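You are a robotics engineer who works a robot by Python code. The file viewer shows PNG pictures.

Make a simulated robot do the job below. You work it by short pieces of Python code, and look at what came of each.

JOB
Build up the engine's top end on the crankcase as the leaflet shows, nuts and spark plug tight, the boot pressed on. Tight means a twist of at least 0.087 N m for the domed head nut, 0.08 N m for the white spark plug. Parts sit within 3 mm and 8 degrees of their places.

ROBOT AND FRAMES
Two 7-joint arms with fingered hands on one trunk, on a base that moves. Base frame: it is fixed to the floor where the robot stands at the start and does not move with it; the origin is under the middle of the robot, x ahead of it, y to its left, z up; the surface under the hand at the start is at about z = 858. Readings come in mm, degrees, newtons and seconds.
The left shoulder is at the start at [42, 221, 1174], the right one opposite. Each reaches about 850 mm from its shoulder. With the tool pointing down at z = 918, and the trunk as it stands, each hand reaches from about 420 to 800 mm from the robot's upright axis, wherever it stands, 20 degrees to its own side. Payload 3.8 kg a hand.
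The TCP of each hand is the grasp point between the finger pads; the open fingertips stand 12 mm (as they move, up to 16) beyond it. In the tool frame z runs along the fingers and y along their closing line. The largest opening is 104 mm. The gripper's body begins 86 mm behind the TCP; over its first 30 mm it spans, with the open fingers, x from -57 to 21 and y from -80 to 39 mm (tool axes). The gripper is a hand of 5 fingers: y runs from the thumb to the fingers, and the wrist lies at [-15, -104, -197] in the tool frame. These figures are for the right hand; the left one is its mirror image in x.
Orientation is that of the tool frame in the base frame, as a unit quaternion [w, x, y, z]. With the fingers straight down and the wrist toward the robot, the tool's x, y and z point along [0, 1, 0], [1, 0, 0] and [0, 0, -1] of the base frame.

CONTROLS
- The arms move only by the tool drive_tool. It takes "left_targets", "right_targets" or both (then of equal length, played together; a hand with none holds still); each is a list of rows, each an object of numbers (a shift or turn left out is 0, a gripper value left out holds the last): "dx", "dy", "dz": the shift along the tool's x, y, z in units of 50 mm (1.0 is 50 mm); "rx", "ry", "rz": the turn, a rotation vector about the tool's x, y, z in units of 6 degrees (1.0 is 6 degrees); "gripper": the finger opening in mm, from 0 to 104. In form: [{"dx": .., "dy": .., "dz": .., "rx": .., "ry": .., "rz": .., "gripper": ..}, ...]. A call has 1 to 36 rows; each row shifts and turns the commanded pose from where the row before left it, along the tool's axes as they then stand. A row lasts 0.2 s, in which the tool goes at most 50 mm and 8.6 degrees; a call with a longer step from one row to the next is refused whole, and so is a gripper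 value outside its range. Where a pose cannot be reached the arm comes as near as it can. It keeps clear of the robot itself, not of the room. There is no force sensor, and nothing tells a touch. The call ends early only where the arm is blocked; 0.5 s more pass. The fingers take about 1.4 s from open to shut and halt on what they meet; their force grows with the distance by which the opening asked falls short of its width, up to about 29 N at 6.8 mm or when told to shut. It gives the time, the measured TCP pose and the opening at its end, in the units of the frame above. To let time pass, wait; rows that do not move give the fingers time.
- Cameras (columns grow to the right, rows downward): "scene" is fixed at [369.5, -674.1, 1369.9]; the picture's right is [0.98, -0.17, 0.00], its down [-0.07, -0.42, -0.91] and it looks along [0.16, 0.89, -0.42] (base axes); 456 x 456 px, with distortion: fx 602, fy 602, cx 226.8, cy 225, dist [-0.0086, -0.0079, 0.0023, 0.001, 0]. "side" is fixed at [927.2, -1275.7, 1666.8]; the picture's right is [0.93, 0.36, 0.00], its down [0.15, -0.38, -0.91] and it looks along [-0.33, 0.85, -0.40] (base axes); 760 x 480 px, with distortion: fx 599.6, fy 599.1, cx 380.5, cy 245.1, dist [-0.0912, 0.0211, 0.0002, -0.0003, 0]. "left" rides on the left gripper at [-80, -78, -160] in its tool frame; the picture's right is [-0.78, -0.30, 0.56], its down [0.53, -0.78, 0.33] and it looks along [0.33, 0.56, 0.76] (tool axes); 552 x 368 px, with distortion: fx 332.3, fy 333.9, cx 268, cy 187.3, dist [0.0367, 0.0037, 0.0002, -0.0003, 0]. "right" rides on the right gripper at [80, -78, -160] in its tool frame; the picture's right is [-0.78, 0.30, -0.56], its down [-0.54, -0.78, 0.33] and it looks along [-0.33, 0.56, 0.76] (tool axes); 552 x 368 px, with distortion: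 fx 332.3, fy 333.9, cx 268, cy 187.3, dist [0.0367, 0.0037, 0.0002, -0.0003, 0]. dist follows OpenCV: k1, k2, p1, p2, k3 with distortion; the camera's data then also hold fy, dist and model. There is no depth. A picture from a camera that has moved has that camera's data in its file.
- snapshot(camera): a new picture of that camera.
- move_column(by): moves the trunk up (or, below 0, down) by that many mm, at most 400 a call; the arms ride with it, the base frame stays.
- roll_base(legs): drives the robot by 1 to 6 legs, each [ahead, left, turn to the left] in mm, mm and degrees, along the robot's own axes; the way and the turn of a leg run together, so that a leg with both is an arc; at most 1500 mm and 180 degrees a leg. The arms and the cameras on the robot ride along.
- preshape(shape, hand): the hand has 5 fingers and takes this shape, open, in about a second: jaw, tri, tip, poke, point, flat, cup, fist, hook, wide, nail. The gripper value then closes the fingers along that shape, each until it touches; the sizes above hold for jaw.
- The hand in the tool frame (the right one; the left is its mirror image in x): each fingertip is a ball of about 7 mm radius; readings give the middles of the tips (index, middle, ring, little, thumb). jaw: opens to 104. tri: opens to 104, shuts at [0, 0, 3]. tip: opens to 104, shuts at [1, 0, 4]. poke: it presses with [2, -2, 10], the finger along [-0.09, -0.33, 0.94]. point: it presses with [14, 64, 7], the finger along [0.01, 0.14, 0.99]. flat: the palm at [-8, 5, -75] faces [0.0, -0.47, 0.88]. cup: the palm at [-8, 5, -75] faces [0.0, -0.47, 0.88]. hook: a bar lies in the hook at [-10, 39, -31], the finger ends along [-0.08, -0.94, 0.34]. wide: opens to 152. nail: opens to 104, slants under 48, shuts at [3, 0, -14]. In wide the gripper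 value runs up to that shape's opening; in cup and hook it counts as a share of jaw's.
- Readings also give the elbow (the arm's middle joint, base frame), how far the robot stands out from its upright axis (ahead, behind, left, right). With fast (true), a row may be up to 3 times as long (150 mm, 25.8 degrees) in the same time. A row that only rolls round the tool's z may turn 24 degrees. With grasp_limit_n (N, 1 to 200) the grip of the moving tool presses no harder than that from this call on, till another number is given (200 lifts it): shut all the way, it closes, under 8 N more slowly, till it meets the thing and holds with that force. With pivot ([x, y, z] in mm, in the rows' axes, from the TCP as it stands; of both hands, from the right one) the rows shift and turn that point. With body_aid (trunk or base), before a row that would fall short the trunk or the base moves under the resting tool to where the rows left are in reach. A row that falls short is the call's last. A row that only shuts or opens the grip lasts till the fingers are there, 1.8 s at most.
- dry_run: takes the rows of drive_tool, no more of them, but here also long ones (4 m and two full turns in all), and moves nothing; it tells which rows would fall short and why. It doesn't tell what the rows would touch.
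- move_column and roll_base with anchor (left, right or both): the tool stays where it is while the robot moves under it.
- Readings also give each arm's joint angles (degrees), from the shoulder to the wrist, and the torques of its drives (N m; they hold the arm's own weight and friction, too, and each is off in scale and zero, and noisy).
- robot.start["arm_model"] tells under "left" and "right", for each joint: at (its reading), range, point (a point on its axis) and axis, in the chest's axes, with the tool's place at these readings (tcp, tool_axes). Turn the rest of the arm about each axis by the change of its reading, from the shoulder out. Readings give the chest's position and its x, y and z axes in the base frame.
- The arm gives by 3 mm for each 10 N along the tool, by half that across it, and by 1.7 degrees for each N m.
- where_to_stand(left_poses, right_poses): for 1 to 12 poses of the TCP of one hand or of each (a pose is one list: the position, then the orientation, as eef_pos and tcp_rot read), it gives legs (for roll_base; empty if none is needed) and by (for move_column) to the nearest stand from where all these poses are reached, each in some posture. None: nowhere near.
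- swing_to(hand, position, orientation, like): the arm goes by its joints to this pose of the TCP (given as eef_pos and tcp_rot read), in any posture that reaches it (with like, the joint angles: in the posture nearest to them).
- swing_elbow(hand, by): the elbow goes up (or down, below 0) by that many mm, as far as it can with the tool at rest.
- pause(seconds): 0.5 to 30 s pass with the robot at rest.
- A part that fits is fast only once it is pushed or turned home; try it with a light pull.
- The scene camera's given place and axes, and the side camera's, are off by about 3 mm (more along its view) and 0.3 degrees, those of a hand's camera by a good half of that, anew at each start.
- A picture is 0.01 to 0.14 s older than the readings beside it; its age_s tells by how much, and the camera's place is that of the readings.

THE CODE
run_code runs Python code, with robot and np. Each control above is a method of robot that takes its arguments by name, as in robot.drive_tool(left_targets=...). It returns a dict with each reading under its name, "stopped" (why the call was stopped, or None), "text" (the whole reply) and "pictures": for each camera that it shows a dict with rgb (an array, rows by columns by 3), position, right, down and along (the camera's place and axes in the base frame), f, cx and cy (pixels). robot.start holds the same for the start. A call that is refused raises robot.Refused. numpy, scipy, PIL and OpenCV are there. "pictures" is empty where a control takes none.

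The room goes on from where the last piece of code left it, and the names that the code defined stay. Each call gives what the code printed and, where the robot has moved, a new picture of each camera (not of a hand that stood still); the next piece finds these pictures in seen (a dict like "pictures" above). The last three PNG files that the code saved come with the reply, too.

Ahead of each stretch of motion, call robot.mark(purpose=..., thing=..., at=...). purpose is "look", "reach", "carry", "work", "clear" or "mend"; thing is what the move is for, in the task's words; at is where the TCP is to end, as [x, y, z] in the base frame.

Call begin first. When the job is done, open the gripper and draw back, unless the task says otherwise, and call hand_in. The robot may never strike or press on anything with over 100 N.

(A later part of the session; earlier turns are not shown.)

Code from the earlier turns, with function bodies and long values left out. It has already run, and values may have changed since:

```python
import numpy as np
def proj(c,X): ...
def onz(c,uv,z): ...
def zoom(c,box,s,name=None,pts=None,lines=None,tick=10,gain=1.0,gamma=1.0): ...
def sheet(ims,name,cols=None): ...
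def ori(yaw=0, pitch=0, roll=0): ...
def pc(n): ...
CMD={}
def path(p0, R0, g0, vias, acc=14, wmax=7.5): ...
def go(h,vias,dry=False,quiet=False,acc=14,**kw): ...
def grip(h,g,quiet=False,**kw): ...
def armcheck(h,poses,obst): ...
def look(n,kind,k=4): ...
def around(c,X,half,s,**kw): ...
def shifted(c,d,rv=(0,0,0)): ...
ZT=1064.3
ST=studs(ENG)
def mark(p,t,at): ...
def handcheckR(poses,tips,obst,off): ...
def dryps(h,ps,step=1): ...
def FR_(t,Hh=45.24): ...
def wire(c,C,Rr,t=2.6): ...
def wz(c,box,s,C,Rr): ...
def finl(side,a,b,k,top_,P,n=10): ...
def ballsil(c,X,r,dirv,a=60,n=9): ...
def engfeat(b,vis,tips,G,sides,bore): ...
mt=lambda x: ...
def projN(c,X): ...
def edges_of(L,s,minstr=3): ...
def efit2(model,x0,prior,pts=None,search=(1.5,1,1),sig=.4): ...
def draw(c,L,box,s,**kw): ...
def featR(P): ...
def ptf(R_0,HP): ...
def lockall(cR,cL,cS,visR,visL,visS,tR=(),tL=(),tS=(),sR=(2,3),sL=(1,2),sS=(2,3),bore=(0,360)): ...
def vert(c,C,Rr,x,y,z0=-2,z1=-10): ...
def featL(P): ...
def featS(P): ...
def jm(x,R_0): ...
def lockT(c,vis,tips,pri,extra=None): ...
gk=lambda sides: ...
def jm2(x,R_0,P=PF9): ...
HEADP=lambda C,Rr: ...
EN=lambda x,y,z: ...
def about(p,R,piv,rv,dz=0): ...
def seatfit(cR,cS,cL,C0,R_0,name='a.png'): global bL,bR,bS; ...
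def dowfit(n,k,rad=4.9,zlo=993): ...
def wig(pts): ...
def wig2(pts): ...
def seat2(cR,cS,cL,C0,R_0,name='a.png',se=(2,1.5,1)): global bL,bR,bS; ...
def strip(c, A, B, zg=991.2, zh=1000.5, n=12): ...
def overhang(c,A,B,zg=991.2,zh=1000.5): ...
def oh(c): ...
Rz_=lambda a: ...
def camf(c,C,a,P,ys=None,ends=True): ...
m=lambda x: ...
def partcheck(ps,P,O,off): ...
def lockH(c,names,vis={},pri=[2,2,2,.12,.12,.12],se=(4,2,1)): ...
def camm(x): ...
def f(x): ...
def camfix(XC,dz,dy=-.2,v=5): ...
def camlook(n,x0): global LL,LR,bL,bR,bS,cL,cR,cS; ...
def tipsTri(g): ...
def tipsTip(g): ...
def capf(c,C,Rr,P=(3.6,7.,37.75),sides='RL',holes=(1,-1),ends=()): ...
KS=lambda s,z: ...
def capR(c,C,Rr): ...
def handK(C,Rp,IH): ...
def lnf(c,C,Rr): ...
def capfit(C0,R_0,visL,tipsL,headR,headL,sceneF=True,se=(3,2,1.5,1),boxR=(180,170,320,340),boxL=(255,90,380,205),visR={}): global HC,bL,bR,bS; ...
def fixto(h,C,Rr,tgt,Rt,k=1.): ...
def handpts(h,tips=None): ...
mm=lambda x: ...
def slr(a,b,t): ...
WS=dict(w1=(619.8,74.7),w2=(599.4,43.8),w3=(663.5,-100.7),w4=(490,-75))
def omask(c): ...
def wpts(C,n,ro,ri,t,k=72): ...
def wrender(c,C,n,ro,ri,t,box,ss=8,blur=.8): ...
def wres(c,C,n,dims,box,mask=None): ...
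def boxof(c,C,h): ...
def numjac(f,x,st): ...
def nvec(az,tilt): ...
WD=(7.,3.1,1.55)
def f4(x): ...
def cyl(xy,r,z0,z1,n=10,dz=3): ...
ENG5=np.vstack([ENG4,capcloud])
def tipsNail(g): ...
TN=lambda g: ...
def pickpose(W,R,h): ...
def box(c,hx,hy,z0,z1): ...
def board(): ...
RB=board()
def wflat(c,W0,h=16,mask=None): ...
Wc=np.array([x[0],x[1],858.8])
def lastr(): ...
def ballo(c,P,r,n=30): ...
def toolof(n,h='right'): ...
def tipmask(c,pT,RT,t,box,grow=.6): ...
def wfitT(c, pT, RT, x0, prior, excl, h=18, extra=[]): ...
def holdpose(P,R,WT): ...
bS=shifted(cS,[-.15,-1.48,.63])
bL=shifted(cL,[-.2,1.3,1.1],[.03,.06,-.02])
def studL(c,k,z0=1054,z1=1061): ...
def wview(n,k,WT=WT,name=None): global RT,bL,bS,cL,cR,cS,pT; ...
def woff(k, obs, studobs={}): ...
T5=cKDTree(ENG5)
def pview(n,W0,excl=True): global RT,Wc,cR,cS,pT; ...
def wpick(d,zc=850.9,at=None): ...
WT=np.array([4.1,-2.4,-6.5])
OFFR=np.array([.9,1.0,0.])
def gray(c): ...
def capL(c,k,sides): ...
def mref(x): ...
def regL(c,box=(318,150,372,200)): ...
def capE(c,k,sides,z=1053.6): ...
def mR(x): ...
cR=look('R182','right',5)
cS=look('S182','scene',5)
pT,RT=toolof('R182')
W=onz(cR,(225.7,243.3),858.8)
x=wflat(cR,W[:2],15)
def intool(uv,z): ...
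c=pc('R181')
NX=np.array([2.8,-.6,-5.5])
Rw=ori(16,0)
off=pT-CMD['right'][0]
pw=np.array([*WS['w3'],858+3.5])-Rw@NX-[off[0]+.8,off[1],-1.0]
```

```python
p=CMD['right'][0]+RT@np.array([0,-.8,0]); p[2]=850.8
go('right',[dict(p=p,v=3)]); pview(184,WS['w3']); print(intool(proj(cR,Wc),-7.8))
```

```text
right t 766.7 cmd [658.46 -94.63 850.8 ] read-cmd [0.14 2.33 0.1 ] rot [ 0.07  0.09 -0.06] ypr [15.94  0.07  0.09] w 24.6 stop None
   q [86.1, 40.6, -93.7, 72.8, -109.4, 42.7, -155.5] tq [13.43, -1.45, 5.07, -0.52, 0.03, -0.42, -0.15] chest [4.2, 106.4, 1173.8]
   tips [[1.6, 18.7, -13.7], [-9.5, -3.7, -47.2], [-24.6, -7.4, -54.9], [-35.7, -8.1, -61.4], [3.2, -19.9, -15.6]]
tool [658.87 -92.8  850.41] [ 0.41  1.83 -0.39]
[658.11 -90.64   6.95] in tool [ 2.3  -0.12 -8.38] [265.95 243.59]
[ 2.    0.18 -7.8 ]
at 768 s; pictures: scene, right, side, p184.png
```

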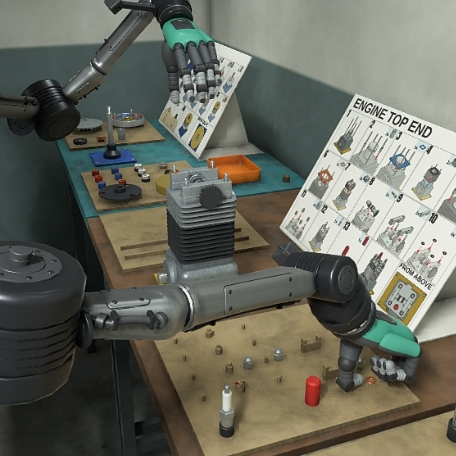

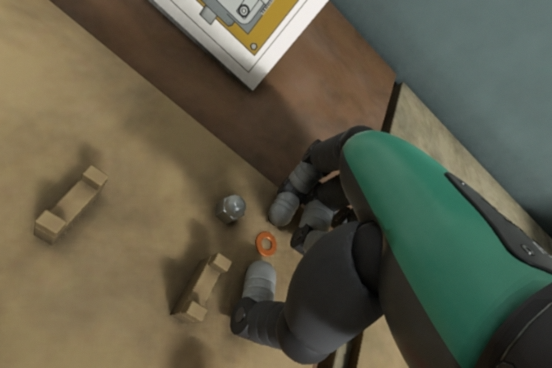

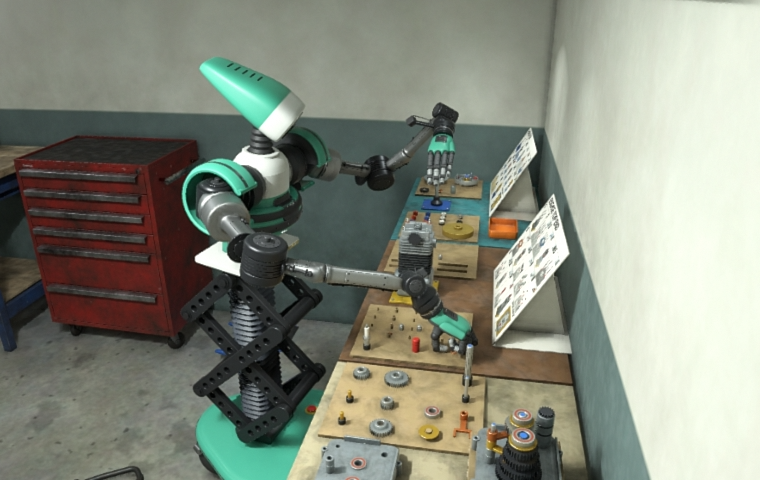

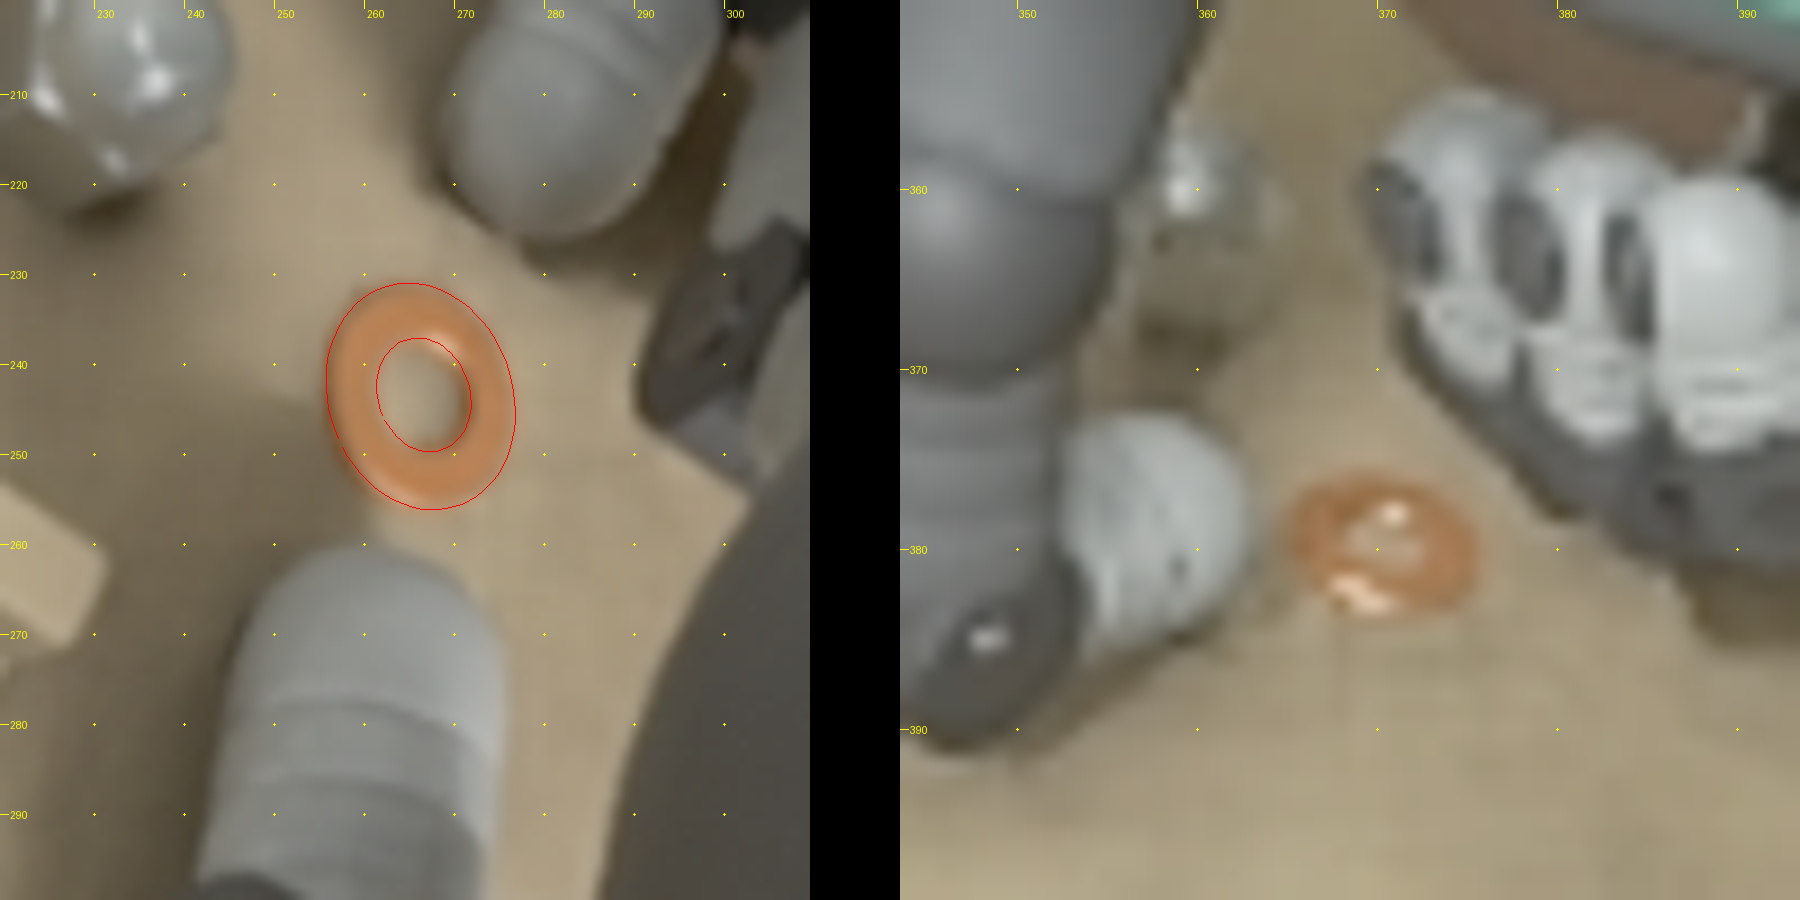

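```python
p=CMD['right'][0]; grip('right',0,grasp_limit_n=5)
mark('carry','copper washer',[*ST['FR'],1053])
go('right',[dict(p=p+[0,0,2.4],v=.8,b=0),dict(p=p+[0,0,24],v=8)])
cR=look('R185','right',5); cS=look('S185','scene',5); pT,RT=toolof('R185')
sheet([draw(cR,[],(220,200,310,300),9,gamma=.6),around(cS,pT+RT@WT,25,18,gamma=.6)],'w185.png')
```

```text
right t 771.5 cmd [658.46 -94.63 850.8 ] read-cmd [ 1.34  3.93 -0.1 ] rot [ 0.23  0.11 -0.06] ypr [15.94  0.05  0.25] w 8.2 stop None
   q [86.1, 40.5, -93.7, 72.7, -109.3, 42.7, -155.5] tq [13.26, -0.53, 4.54, -0.52, -0.2, -0.22, -0.11] chest [4.3, 106.7, 1173.7]
   tips [[4.1, 9.3, -14.4], [-9.2, -3.4, -49.5], [-25.7, -6.9, -56.9], [-35.8, -8.0, -63.2], [1.9, -14.7, -15.3]]
right t 773.4 cmd [658.46 -94.63 874.8 ] read-cmd [ 1.04  2.73 -1.1 ] rot [ 0.07  0.09 -0.06] ypr [15.94  0.07  0.09] w 7.1 stop None
   q [88.0, 41.5, -92.9, 74.3, -108.3, 45.2, -156.0] tq [15.33, -1.12, 6.13, -0.6, -0.11, -0.73, -0.1] chest [4.5, 106.5, 1173.7]
   tips [[3.2, 9.6, -12.1], [-8.9, -2.8, -56.5], [-25.5, -5.8, -63.7], [-36.5, -6.3, -69.4], [3.0, -12.5, -15.9]]
at 775 s; pictures: scene, right, side, w185.png
```

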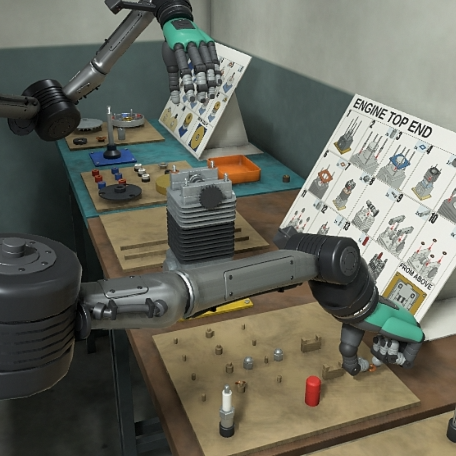

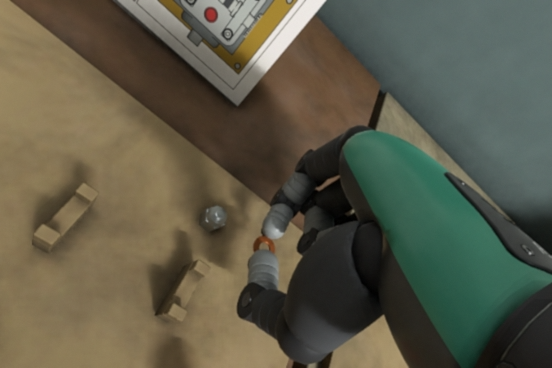

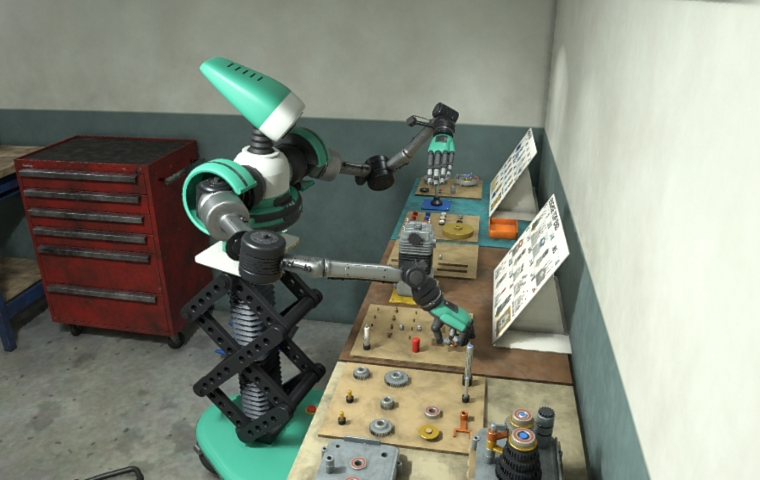

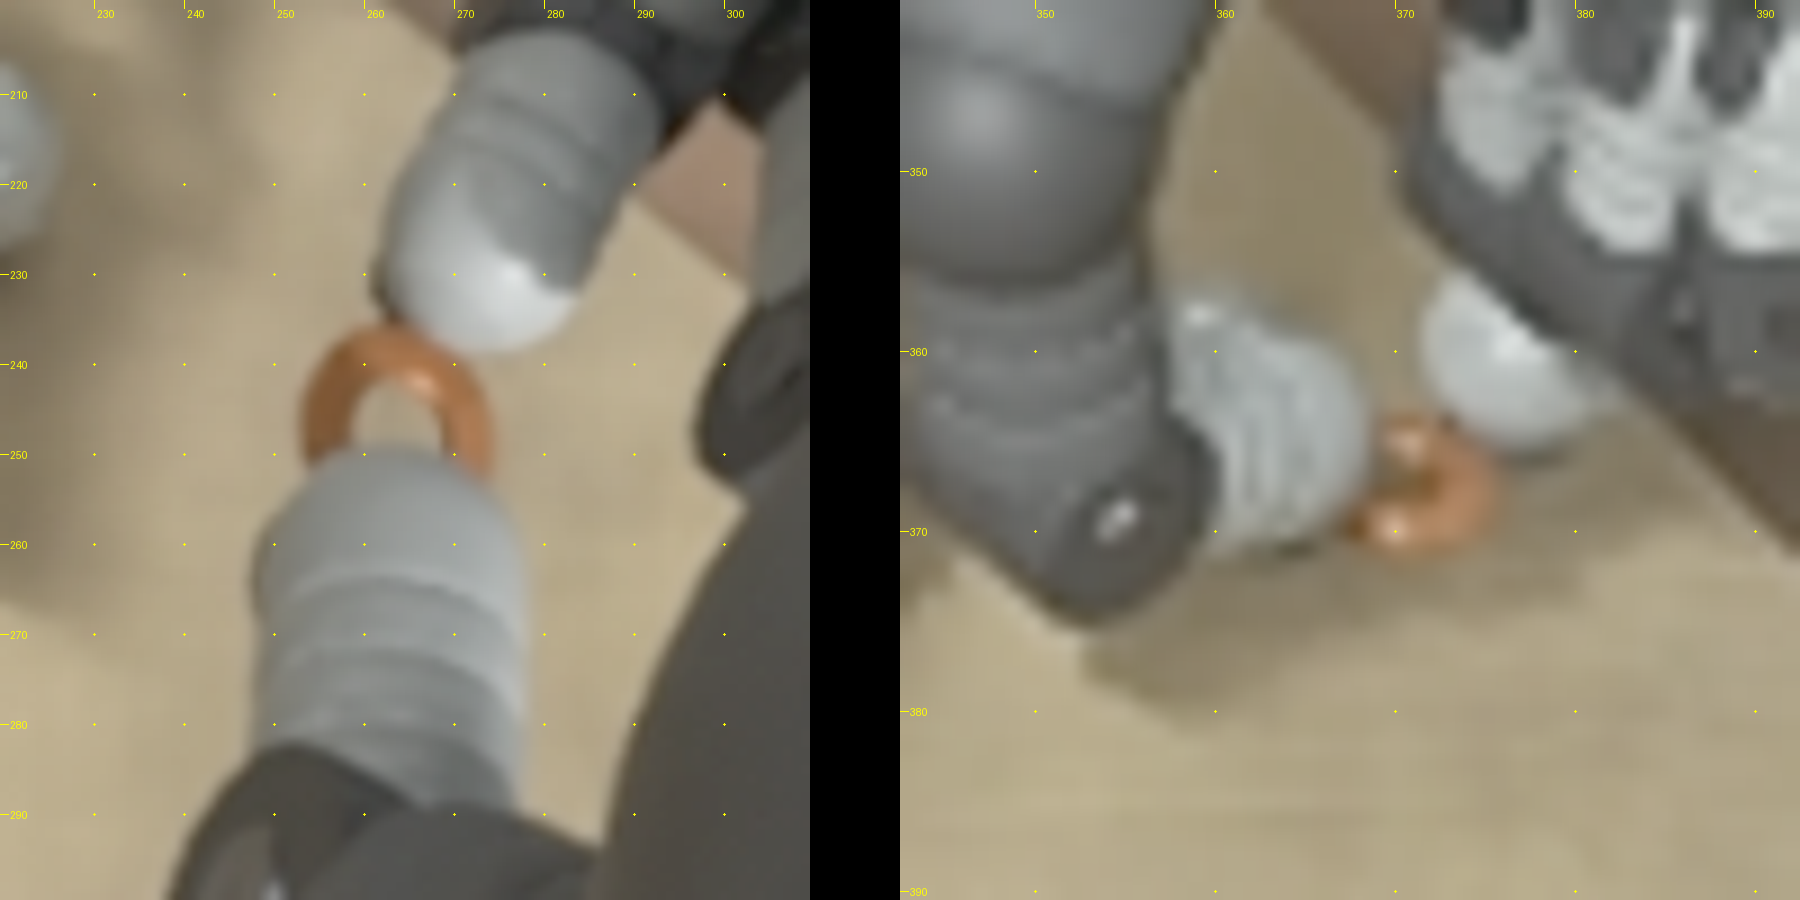

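```python
WT=intool((263.7,247.3),-6.5); print(WT)
Rp=ori(6,0); ph=holdpose([*ST['FR'],ZT+4],Rp,WT); R0_=CMD['right'][1]; p=CMD['right'][0]
vi=[dict(p=p+[-3,3,50],R=R0_,v=20,b=25),dict(p=np.array([600,10,1050.]),R=slr(R0_,Rp,.5),v=30,b=45),dict(p=np.array([535,115,1098.]),R=Rp,v=26,b=30),dict(p=ph+[0,0,22],R=Rp,v=16,b=10),dict(p=ph,R=Rp,v=6)]
ps=path(*CMD['right'],0,vi); t_=dryps('right',ps).split('\n')[0]; print(len(ps),t_); armcheck('right',ps,ENG5); hc=handcheckR(ps[:-4],TN(8),ENG5,OFFR); print(hc)
if t_.startswith('every') and hc[0]>12:
    r=go('right',vi); wview(186,'FR',WT)
```

```text
[ 1.92 -1.83 -6.49]
21 every row is in reach
{'fore': 156, 'wrist': 98, 'cam': 120, 'upper': 331} q [ 110.   20.  -89.   99. -113.   83. -106.] e 0.1
(np.float64(28.6), 16, 19, array([ 508.,  154., 1062.]))
right t 781.8 cmd [ 511.71  152.91 1061.81] read-cmd [ 2.49  2.59 -0.91] rot [-0.01  0.16  0.24] ypr [6.24 0.16 0.01] w 7.1 stop None
   q [109.5, 19.9, -89.1, 98.6, -112.5, 82.4, -105.9] tq [13.02, -1.33, 6.13, -2.44, -0.68, -0.31, -0.04] chest [4.4, 106.5, 1174.2]
   tips [[3.2, 9.6, -12.1], [-8.9, -2.8, -56.5], [-25.5, -5.8, -63.7], [-36.5, -6.3, -69.4], [3.0, -12.5, -15.9]]
tool [ 512.85  155.5  1059.75] [ 1.14  2.59 -2.06]
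pred off [0.25 1.56 1.95] [array([263.7, 247.3]), array([280.7, 136.1]), array([225.3, 171.6])]
at 784 s; pictures: scene, right, side, w186.png
```

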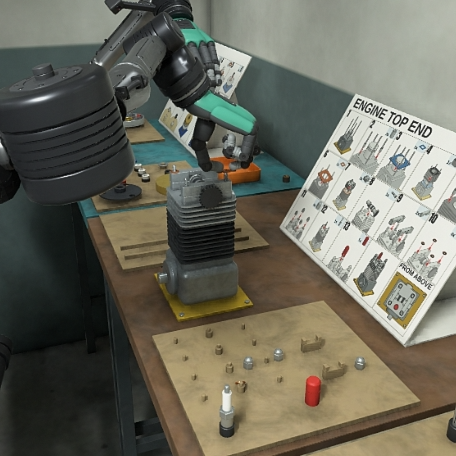

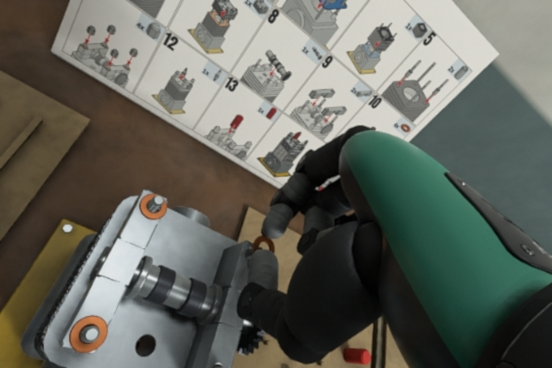

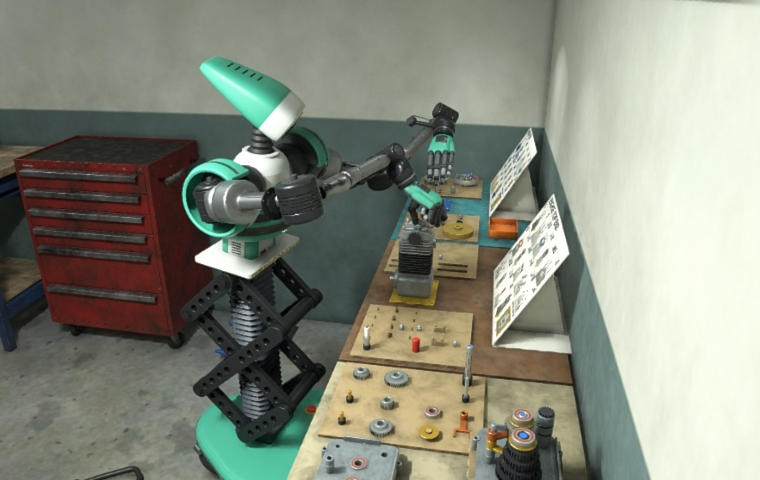

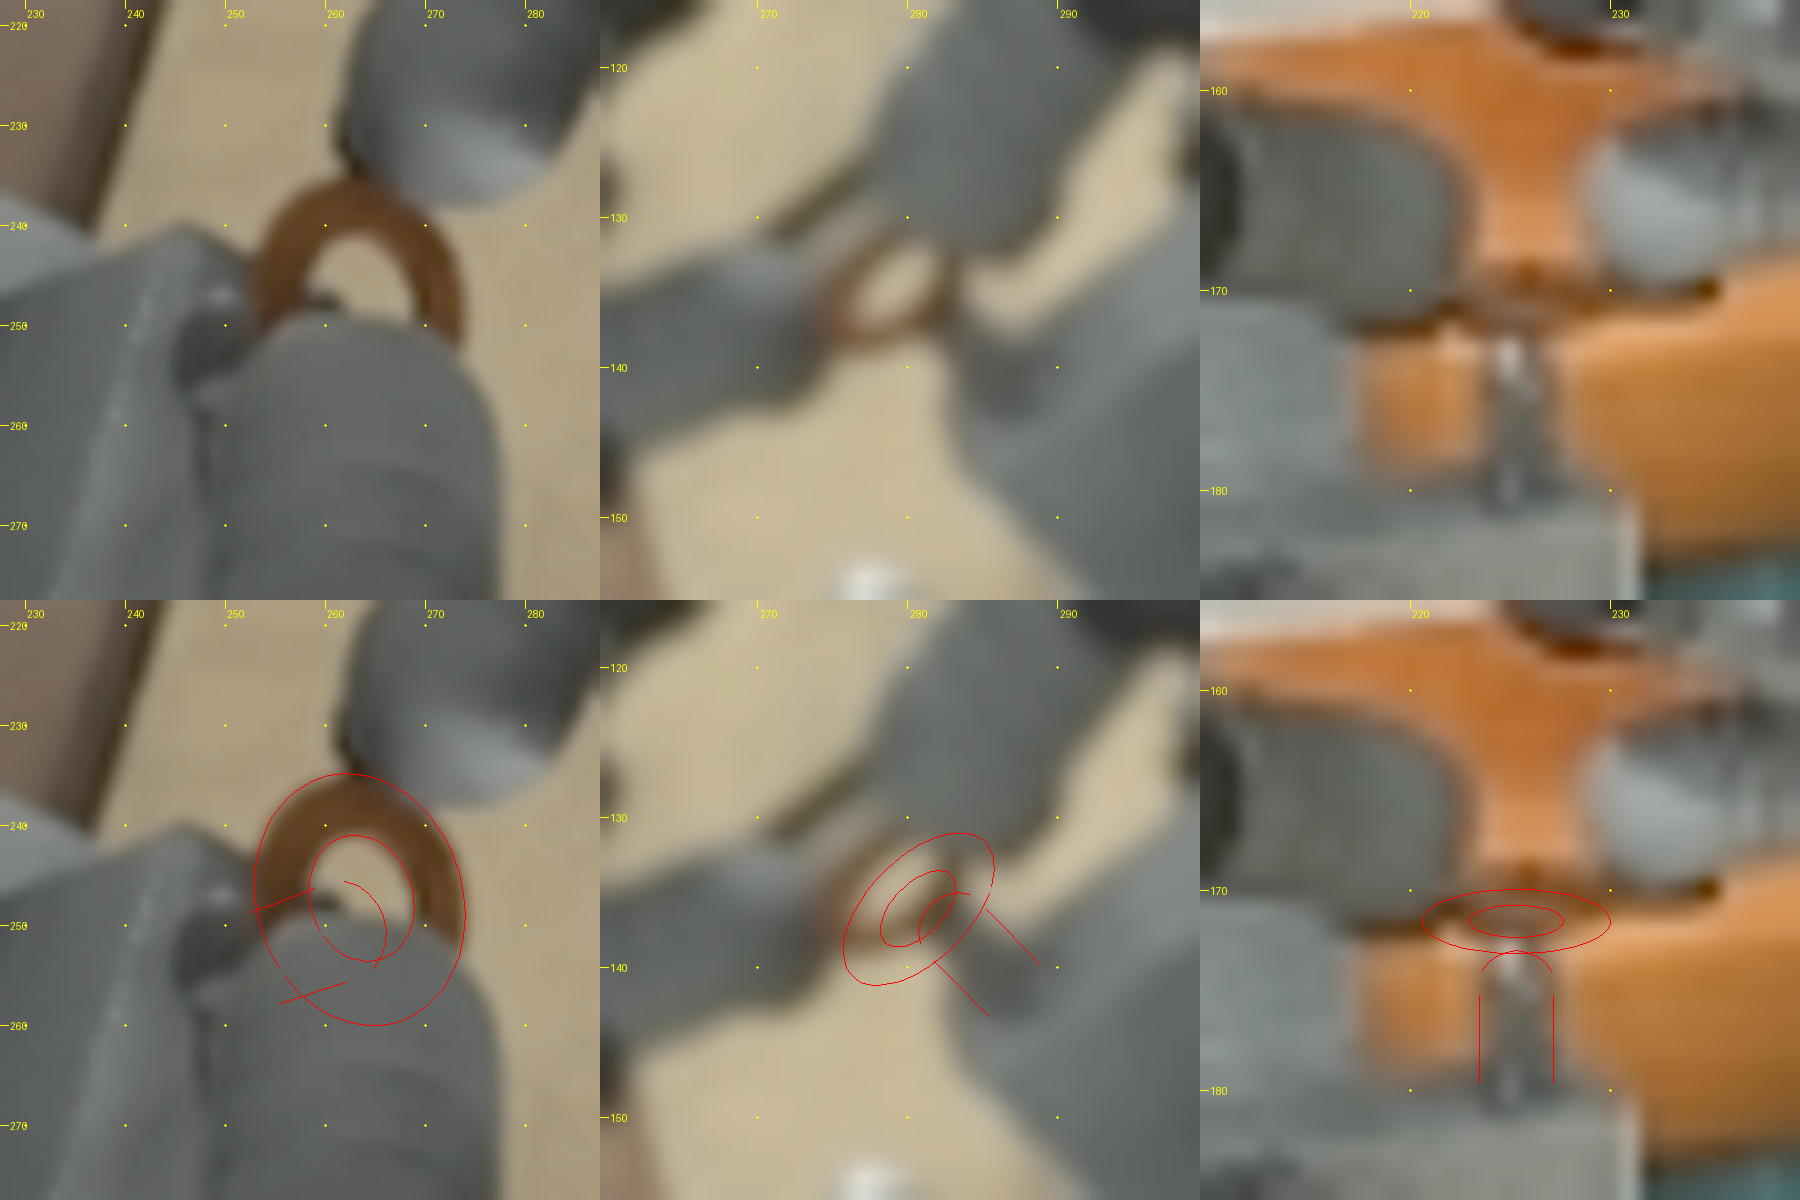

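```python
X=woff('FR',[(cR,(263.8,247.5)),(bL,(279.1,134.5)),(bS,(225.8,170.2))],{0:(-4.0,0.),1:(-.1,-.1),2:(.1,0)})
X1=woff('FR',[(cR,(263.8,247.5)),(bL,(279.1,134.5))],{0:(-4.0,0.),1:(-.1,-.1)})
X2=woff('FR',[(bL,(279.1,134.5)),(bS,(225.8,170.2))],{0:(-.1,-.1),1:(.1,0)})
```

```text
off [0.56 0.32 4.17] [-0.04 -0.17  0.09 -0.32 -0.03  0.22]
off [ 0.9  -0.05  3.53] [ 0.04 -0.07  0.17 -0.04]
off [0.66 0.89 4.28] [-0.03  0.   -0.03  0.02]
at 784 s; pictures: none, as the robot has not moved
```

```python
p=CMD['right'][0]
r=go('right',[dict(p=p+[-.9,-.6,-2.8],v=2,b=0),dict(p=p+[-.9,-.6,-8.5],v=1.6)])
wview(187,'FR',WT)
```

```text
right t 787.7 cmd [ 510.81  152.31 1053.31] read-cmd [0.79 1.89 0.49] rot [-0.01  0.16  0.24] ypr [6.24 0.16 0.01] w 6.2 stop None
   q [108.9, 20.1, -89.7, 99.3, -113.3, 82.0, -105.1] tq [12.49, -1.51, 5.99, -1.24, -0.43, -0.24, -0.08] chest [4.6, 106.5, 1174.2]
   tips [[3.1, 10.1, -11.9], [-8.9, -2.8, -56.5], [-24.6, -5.1, -64.1], [-36.5, -6.3, -69.4], [2.4, -13.4, -15.0]]
tool [ 512.85  153.48 1051.67] [ 2.04  1.16 -1.64]
pred off [ 0.24 -0.47 -6.13] [array([263.7, 247.3]), array([285., 139.]), array([225.5, 177.1])]
at 790 s; pictures: scene, right, side, w187.png
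```

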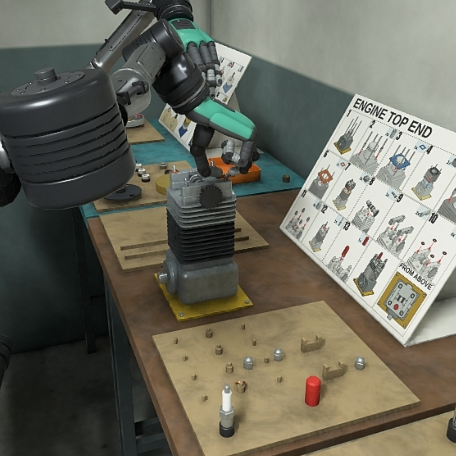

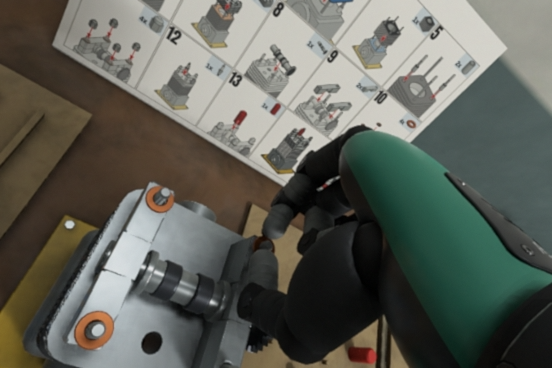

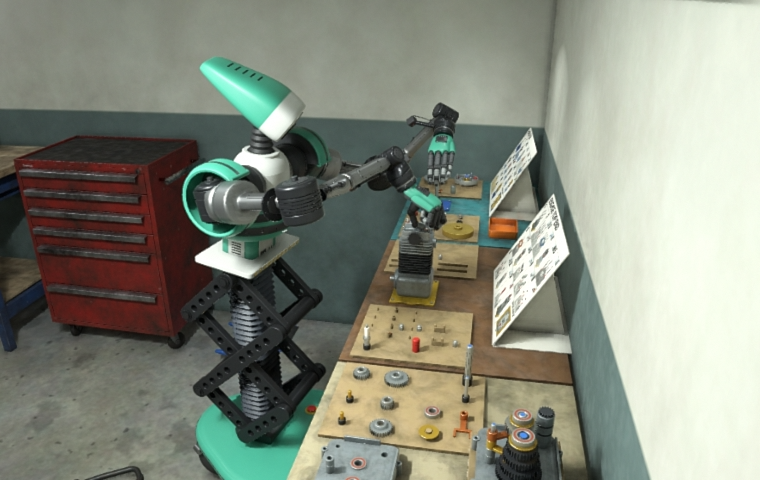

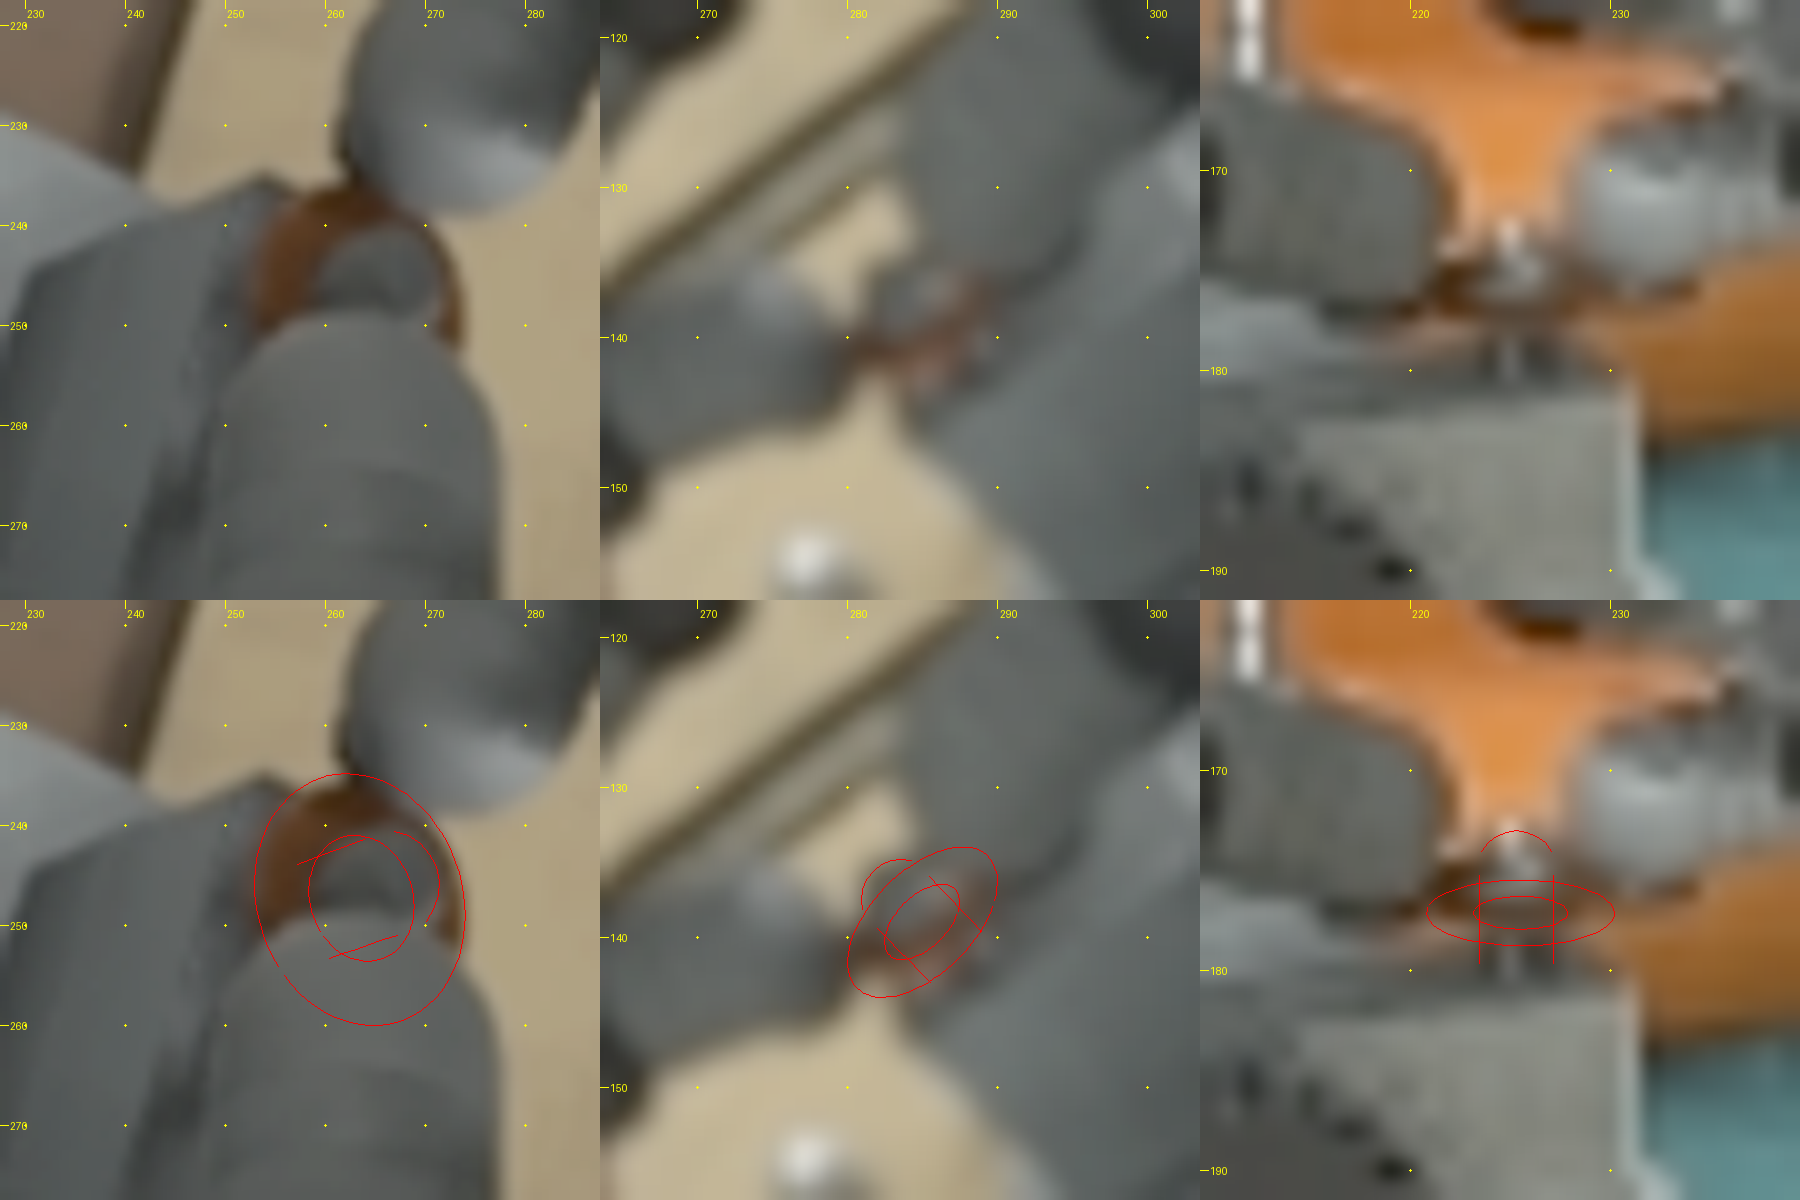

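```python
mark('clear','copper washer',CMD['right'][0]+[0,0,25])
r=grip('right',24); p=CMD['right'][0]
wview(188,'FR',WT)
def Rtilt(az,t):
    z=-nvec(az,t); y=np.array([np.sin(np.radians(az)),-np.cos(np.radians(az)),0]); return np.c_[np.cross(y,z),y,z]
W4c=np.array([491.3,-73.3,863.6]); GV=np.array([2.7,-.6,-7.3]); RB=board()
for tl in (28,34):
    Rw=Rtilt(91,tl); pg=W4c-Rw@GV-[1,2.5,-.7]; pw=pg-Rw[:,2]*14; R0_=CMD['right'][1]
    vi=[dict(p=p+[0,0,32],R=R0_,g=24,v=12,b=12),dict(p=np.array([512,70,1090.]),R=R0_,v=28,b=35),dict(p=np.array([498,-55,965.]),R=slr(R0_,Rw,.65),v=30,b=40),dict(p=pw-Rw[:,2]*22,R=Rw,v=20,b=10),dict(p=pw,R=Rw,v=8)]
    ps=path(*CMD['right'],24,vi); print(tl,len(ps),dryps('right',ps+[(pg,Rw,24)]).split('\n')[0])
    armcheck('right',ps+[(pg,Rw,24)],ENG5); print(handcheckR(ps[3:],TN(24),ENG5,OFFR),handcheckR(ps+[(pg,Rw,24)],TN(24),RB,np.array([1,2.5,-.7])),handcheckR(ps+[(pg,Rw,24)],TN(24),RB[np.hypot(RB[:,0]-490,RB[:,1]+83)>8],np.array([1,2.5,-.7])))
```

```text
right t 791.6 cmd [ 510.81  152.31 1053.31] read-cmd [-0.91  2.69 -1.81] rot [-0.01  0.16  0.24] ypr [6.24 0.16 0.01] w 23.5 stop None
   q [108.9, 20.1, -89.7, 99.5, -113.4, 82.0, -104.9] tq [13.47, -0.77, 6.48, -2.29, -0.6, -0.2, -0.12] chest [4.4, 106.5, 1174.2]
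   tips [[3.4, 19.4, -13.6], [-9.8, -3.3, -48.0], [-24.8, -6.7, -57.7], [-35.5, -7.8, -62.6], [2.0, -18.9, -15.5]]
tool [ 510.52  155.71 1050.06] [-0.29  3.4  -3.25]
pred off [-2.07  1.78 -7.73] [array([263.7, 247.3]), array([287.3, 140.4]), array([223.8, 177.7])]
28 19 every row is in reach
{'fore': 92, 'wrist': 94, 'cam': 28, 'upper': 333} q [  97.   42. -113.  115. -143.   86. -106.] e 0.0
(np.float64(36.5), 0, 19, array([ 489.,  131., 1057.])) (np.float64(8.8), 19, 19, array([486., -80., 867.])) (np.float64(9.2), 19, 1, array([541., -71., 866.]))
34 19 every row is in reach
{'fore': 71, 'wrist': 74, 'cam': 19, 'upper': 333} q [  98.   38. -116.  114. -143.   91. -106.] e 0.0
(np.float64(36.6), 0, 19, array([ 489.,  131., 1057.])) (np.float64(9.1), 19, 19, array([486., -80., 867.])) (np.float64(9.2), 19, 1, array([542., -70., 866.]))
at 795 s; pictures: scene, right, side, w188.png
```

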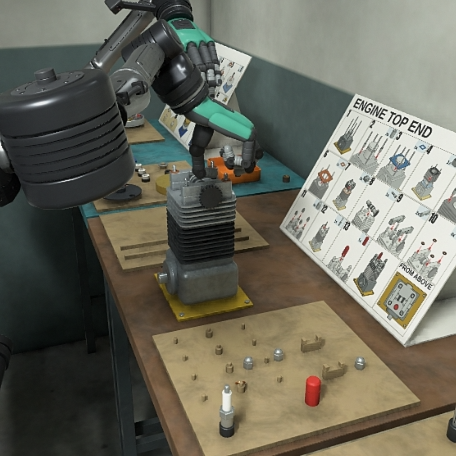

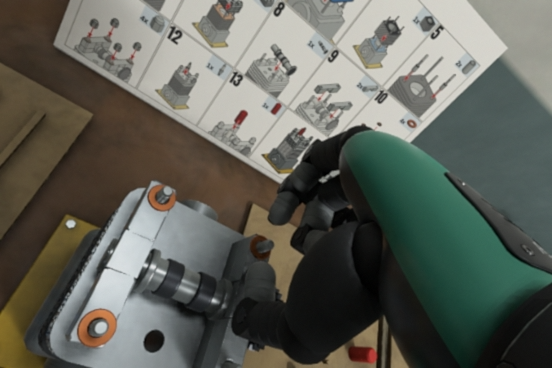

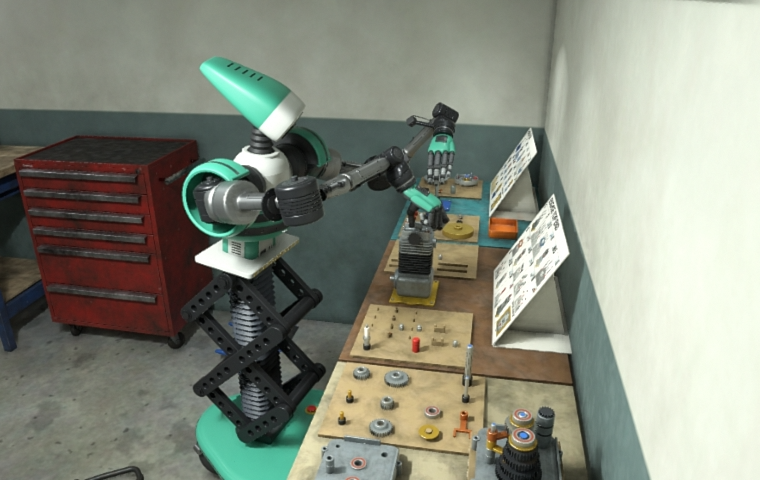

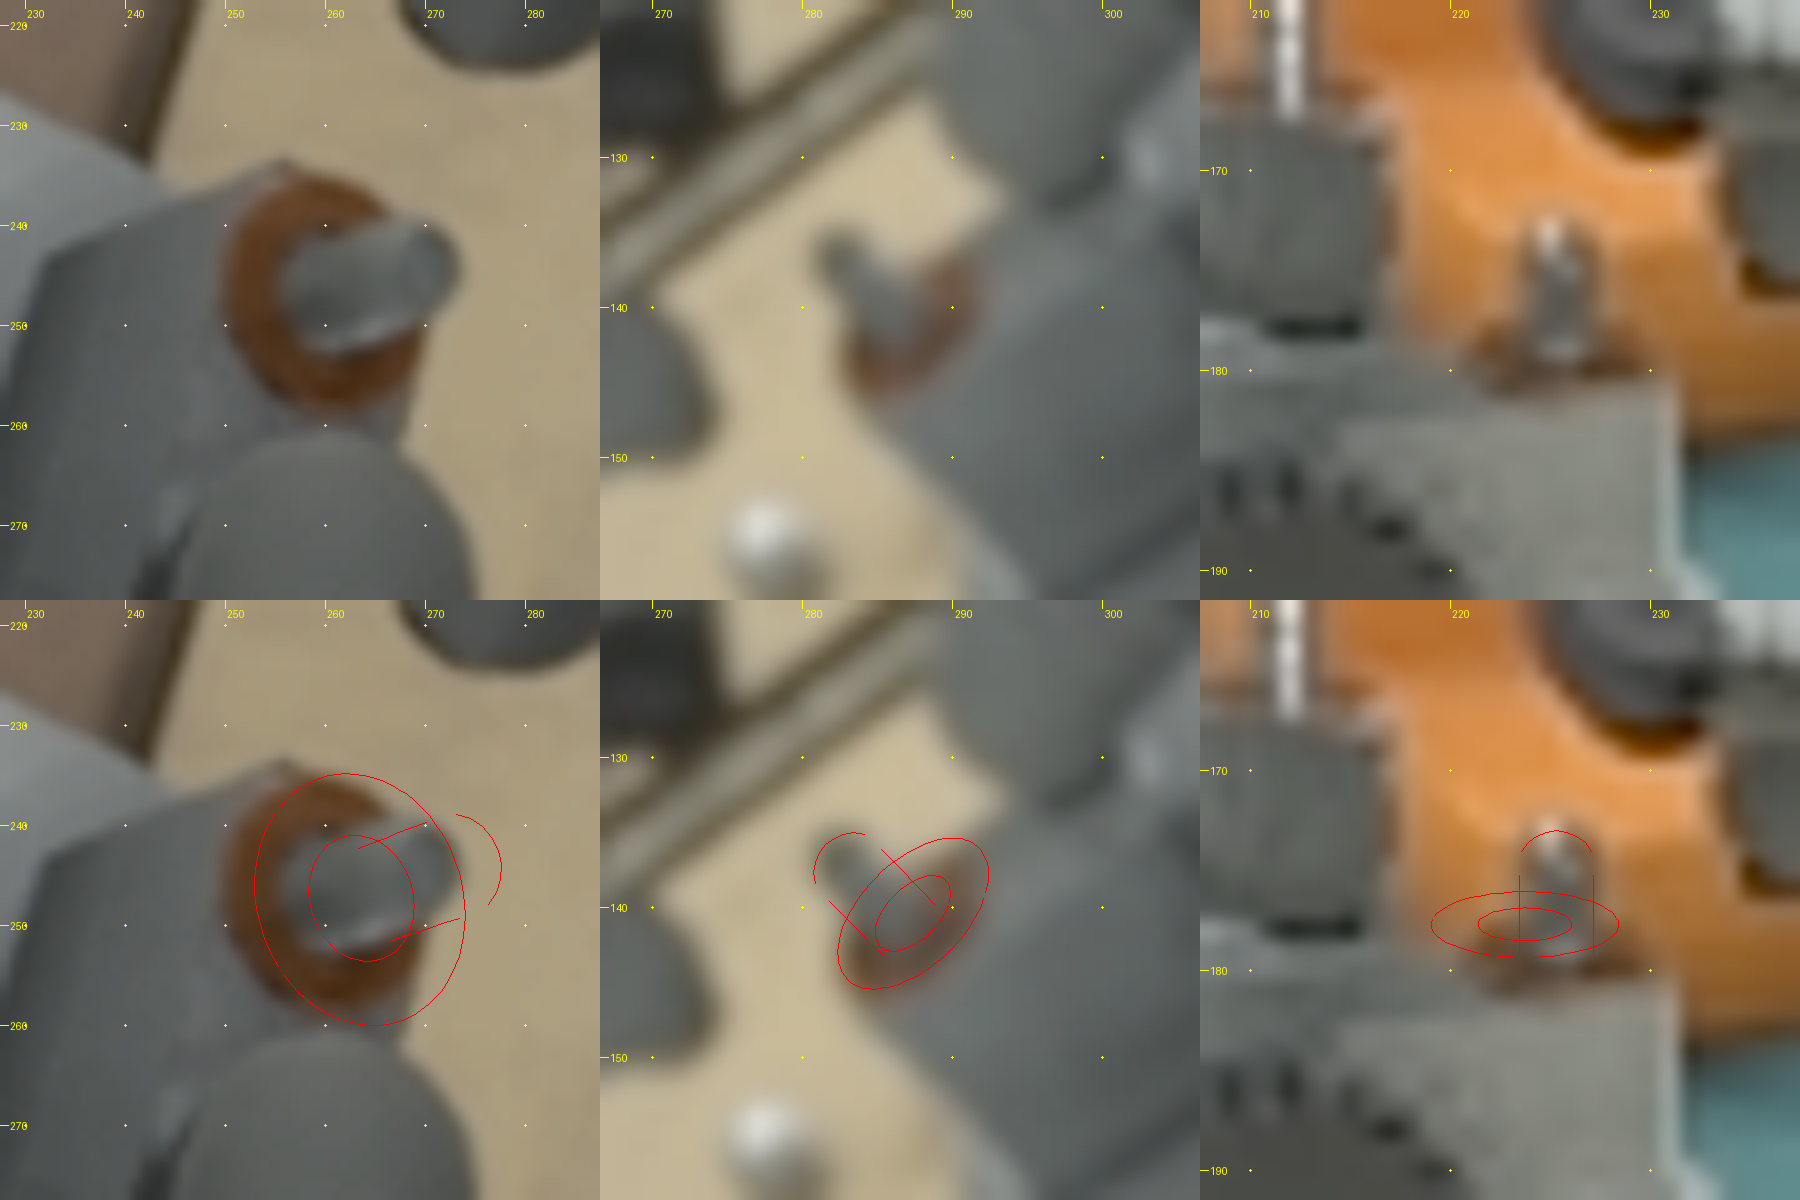

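```python
Rw=Rtilt(91,31); pg=W4c-Rw@GV-[1,2.5,-.7]; pw=pg-Rw[:,2]*13; R0_=CMD['right'][1]
vi=[dict(p=p+[0,0,32],R=R0_,g=24,v=12,b=12),dict(p=np.array([508,50,1085.]),R=R0_,v=28,b=35),dict(p=np.array([496,-72,950.]),R=slr(R0_,Rw,.55),v=30,b=35),dict(p=pw+[0,1,14],R=Rw,v=18,b=8),dict(p=pw,R=Rw,v=7)]
ps=path(*CMD['right'],24,vi); t_=dryps('right',ps+[(pg,Rw,24)]).split('\n')[0]; print(len(ps),t_)
dd=[T5.query(q+R_@[80,-78,-160.]) for q,R_,_ in ps+[(pg,Rw,24)]]; print(np.round([a for a,b in dd]),ENG5[dd[-1][1]])
if min(a for a,b in dd)>52 and t_.startswith('every'):
    mark('reach','copper washer',pg)
    r=go('right',vi)
    cR=look('R189','right',5); cS=look('S189','scene',5); pT,RT=toolof('R189'); print(pT,pT-CMD['right'][0])
    D,_=wpts(W4c,nvec(91,49),*WD); bS=shifted(cS,[-.15,-1.48,.63]); L=[(c,W4c+D*r_) for c in(cR,bS) for r_ in(7,3.5)]
    sheet([draw(cR,L,(210,205,310,305),9,gamma=.7),draw(bS,L,tuple(boxof(bS,W4c,25)),18,gamma=.7)],'w189.png')
```

```text
19 every row is in reach
[163. 175. 182. 184. 186. 184. 175. 158. 136. 118. 105.  98.  91.  82.  71.  65.  62.  62.  62.  64.] [432.91 119.53 925.  ]
right t 801.3 cmd [490.89 -75.17 870.58] read-cmd [-0.79  3.17 -2.38] rot [0.33 0.19 0.29] ypr [  1.29   0.19 -30.66] w 23.6 stop None
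   q [97.1, 39.3, -111.6, 114.8, -142.2, 90.0, -107.4] tq [12.05, -2.04, 5.76, -0.57, -0.62, 0.48, -0.08] chest [4.6, 106.5, 1173.9]
   tips [[3.4, 19.4, -13.6], [-8.8, -4.3, -47.3], [-24.2, -7.1, -56.7], [-35.8, -7.9, -61.9], [2.0, -18.9, -15.5]]
[490.99 -72.22 869.09] [ 0.1   2.95 -1.49]
at 803 s; pictures: scene, right, side, w189.png
```

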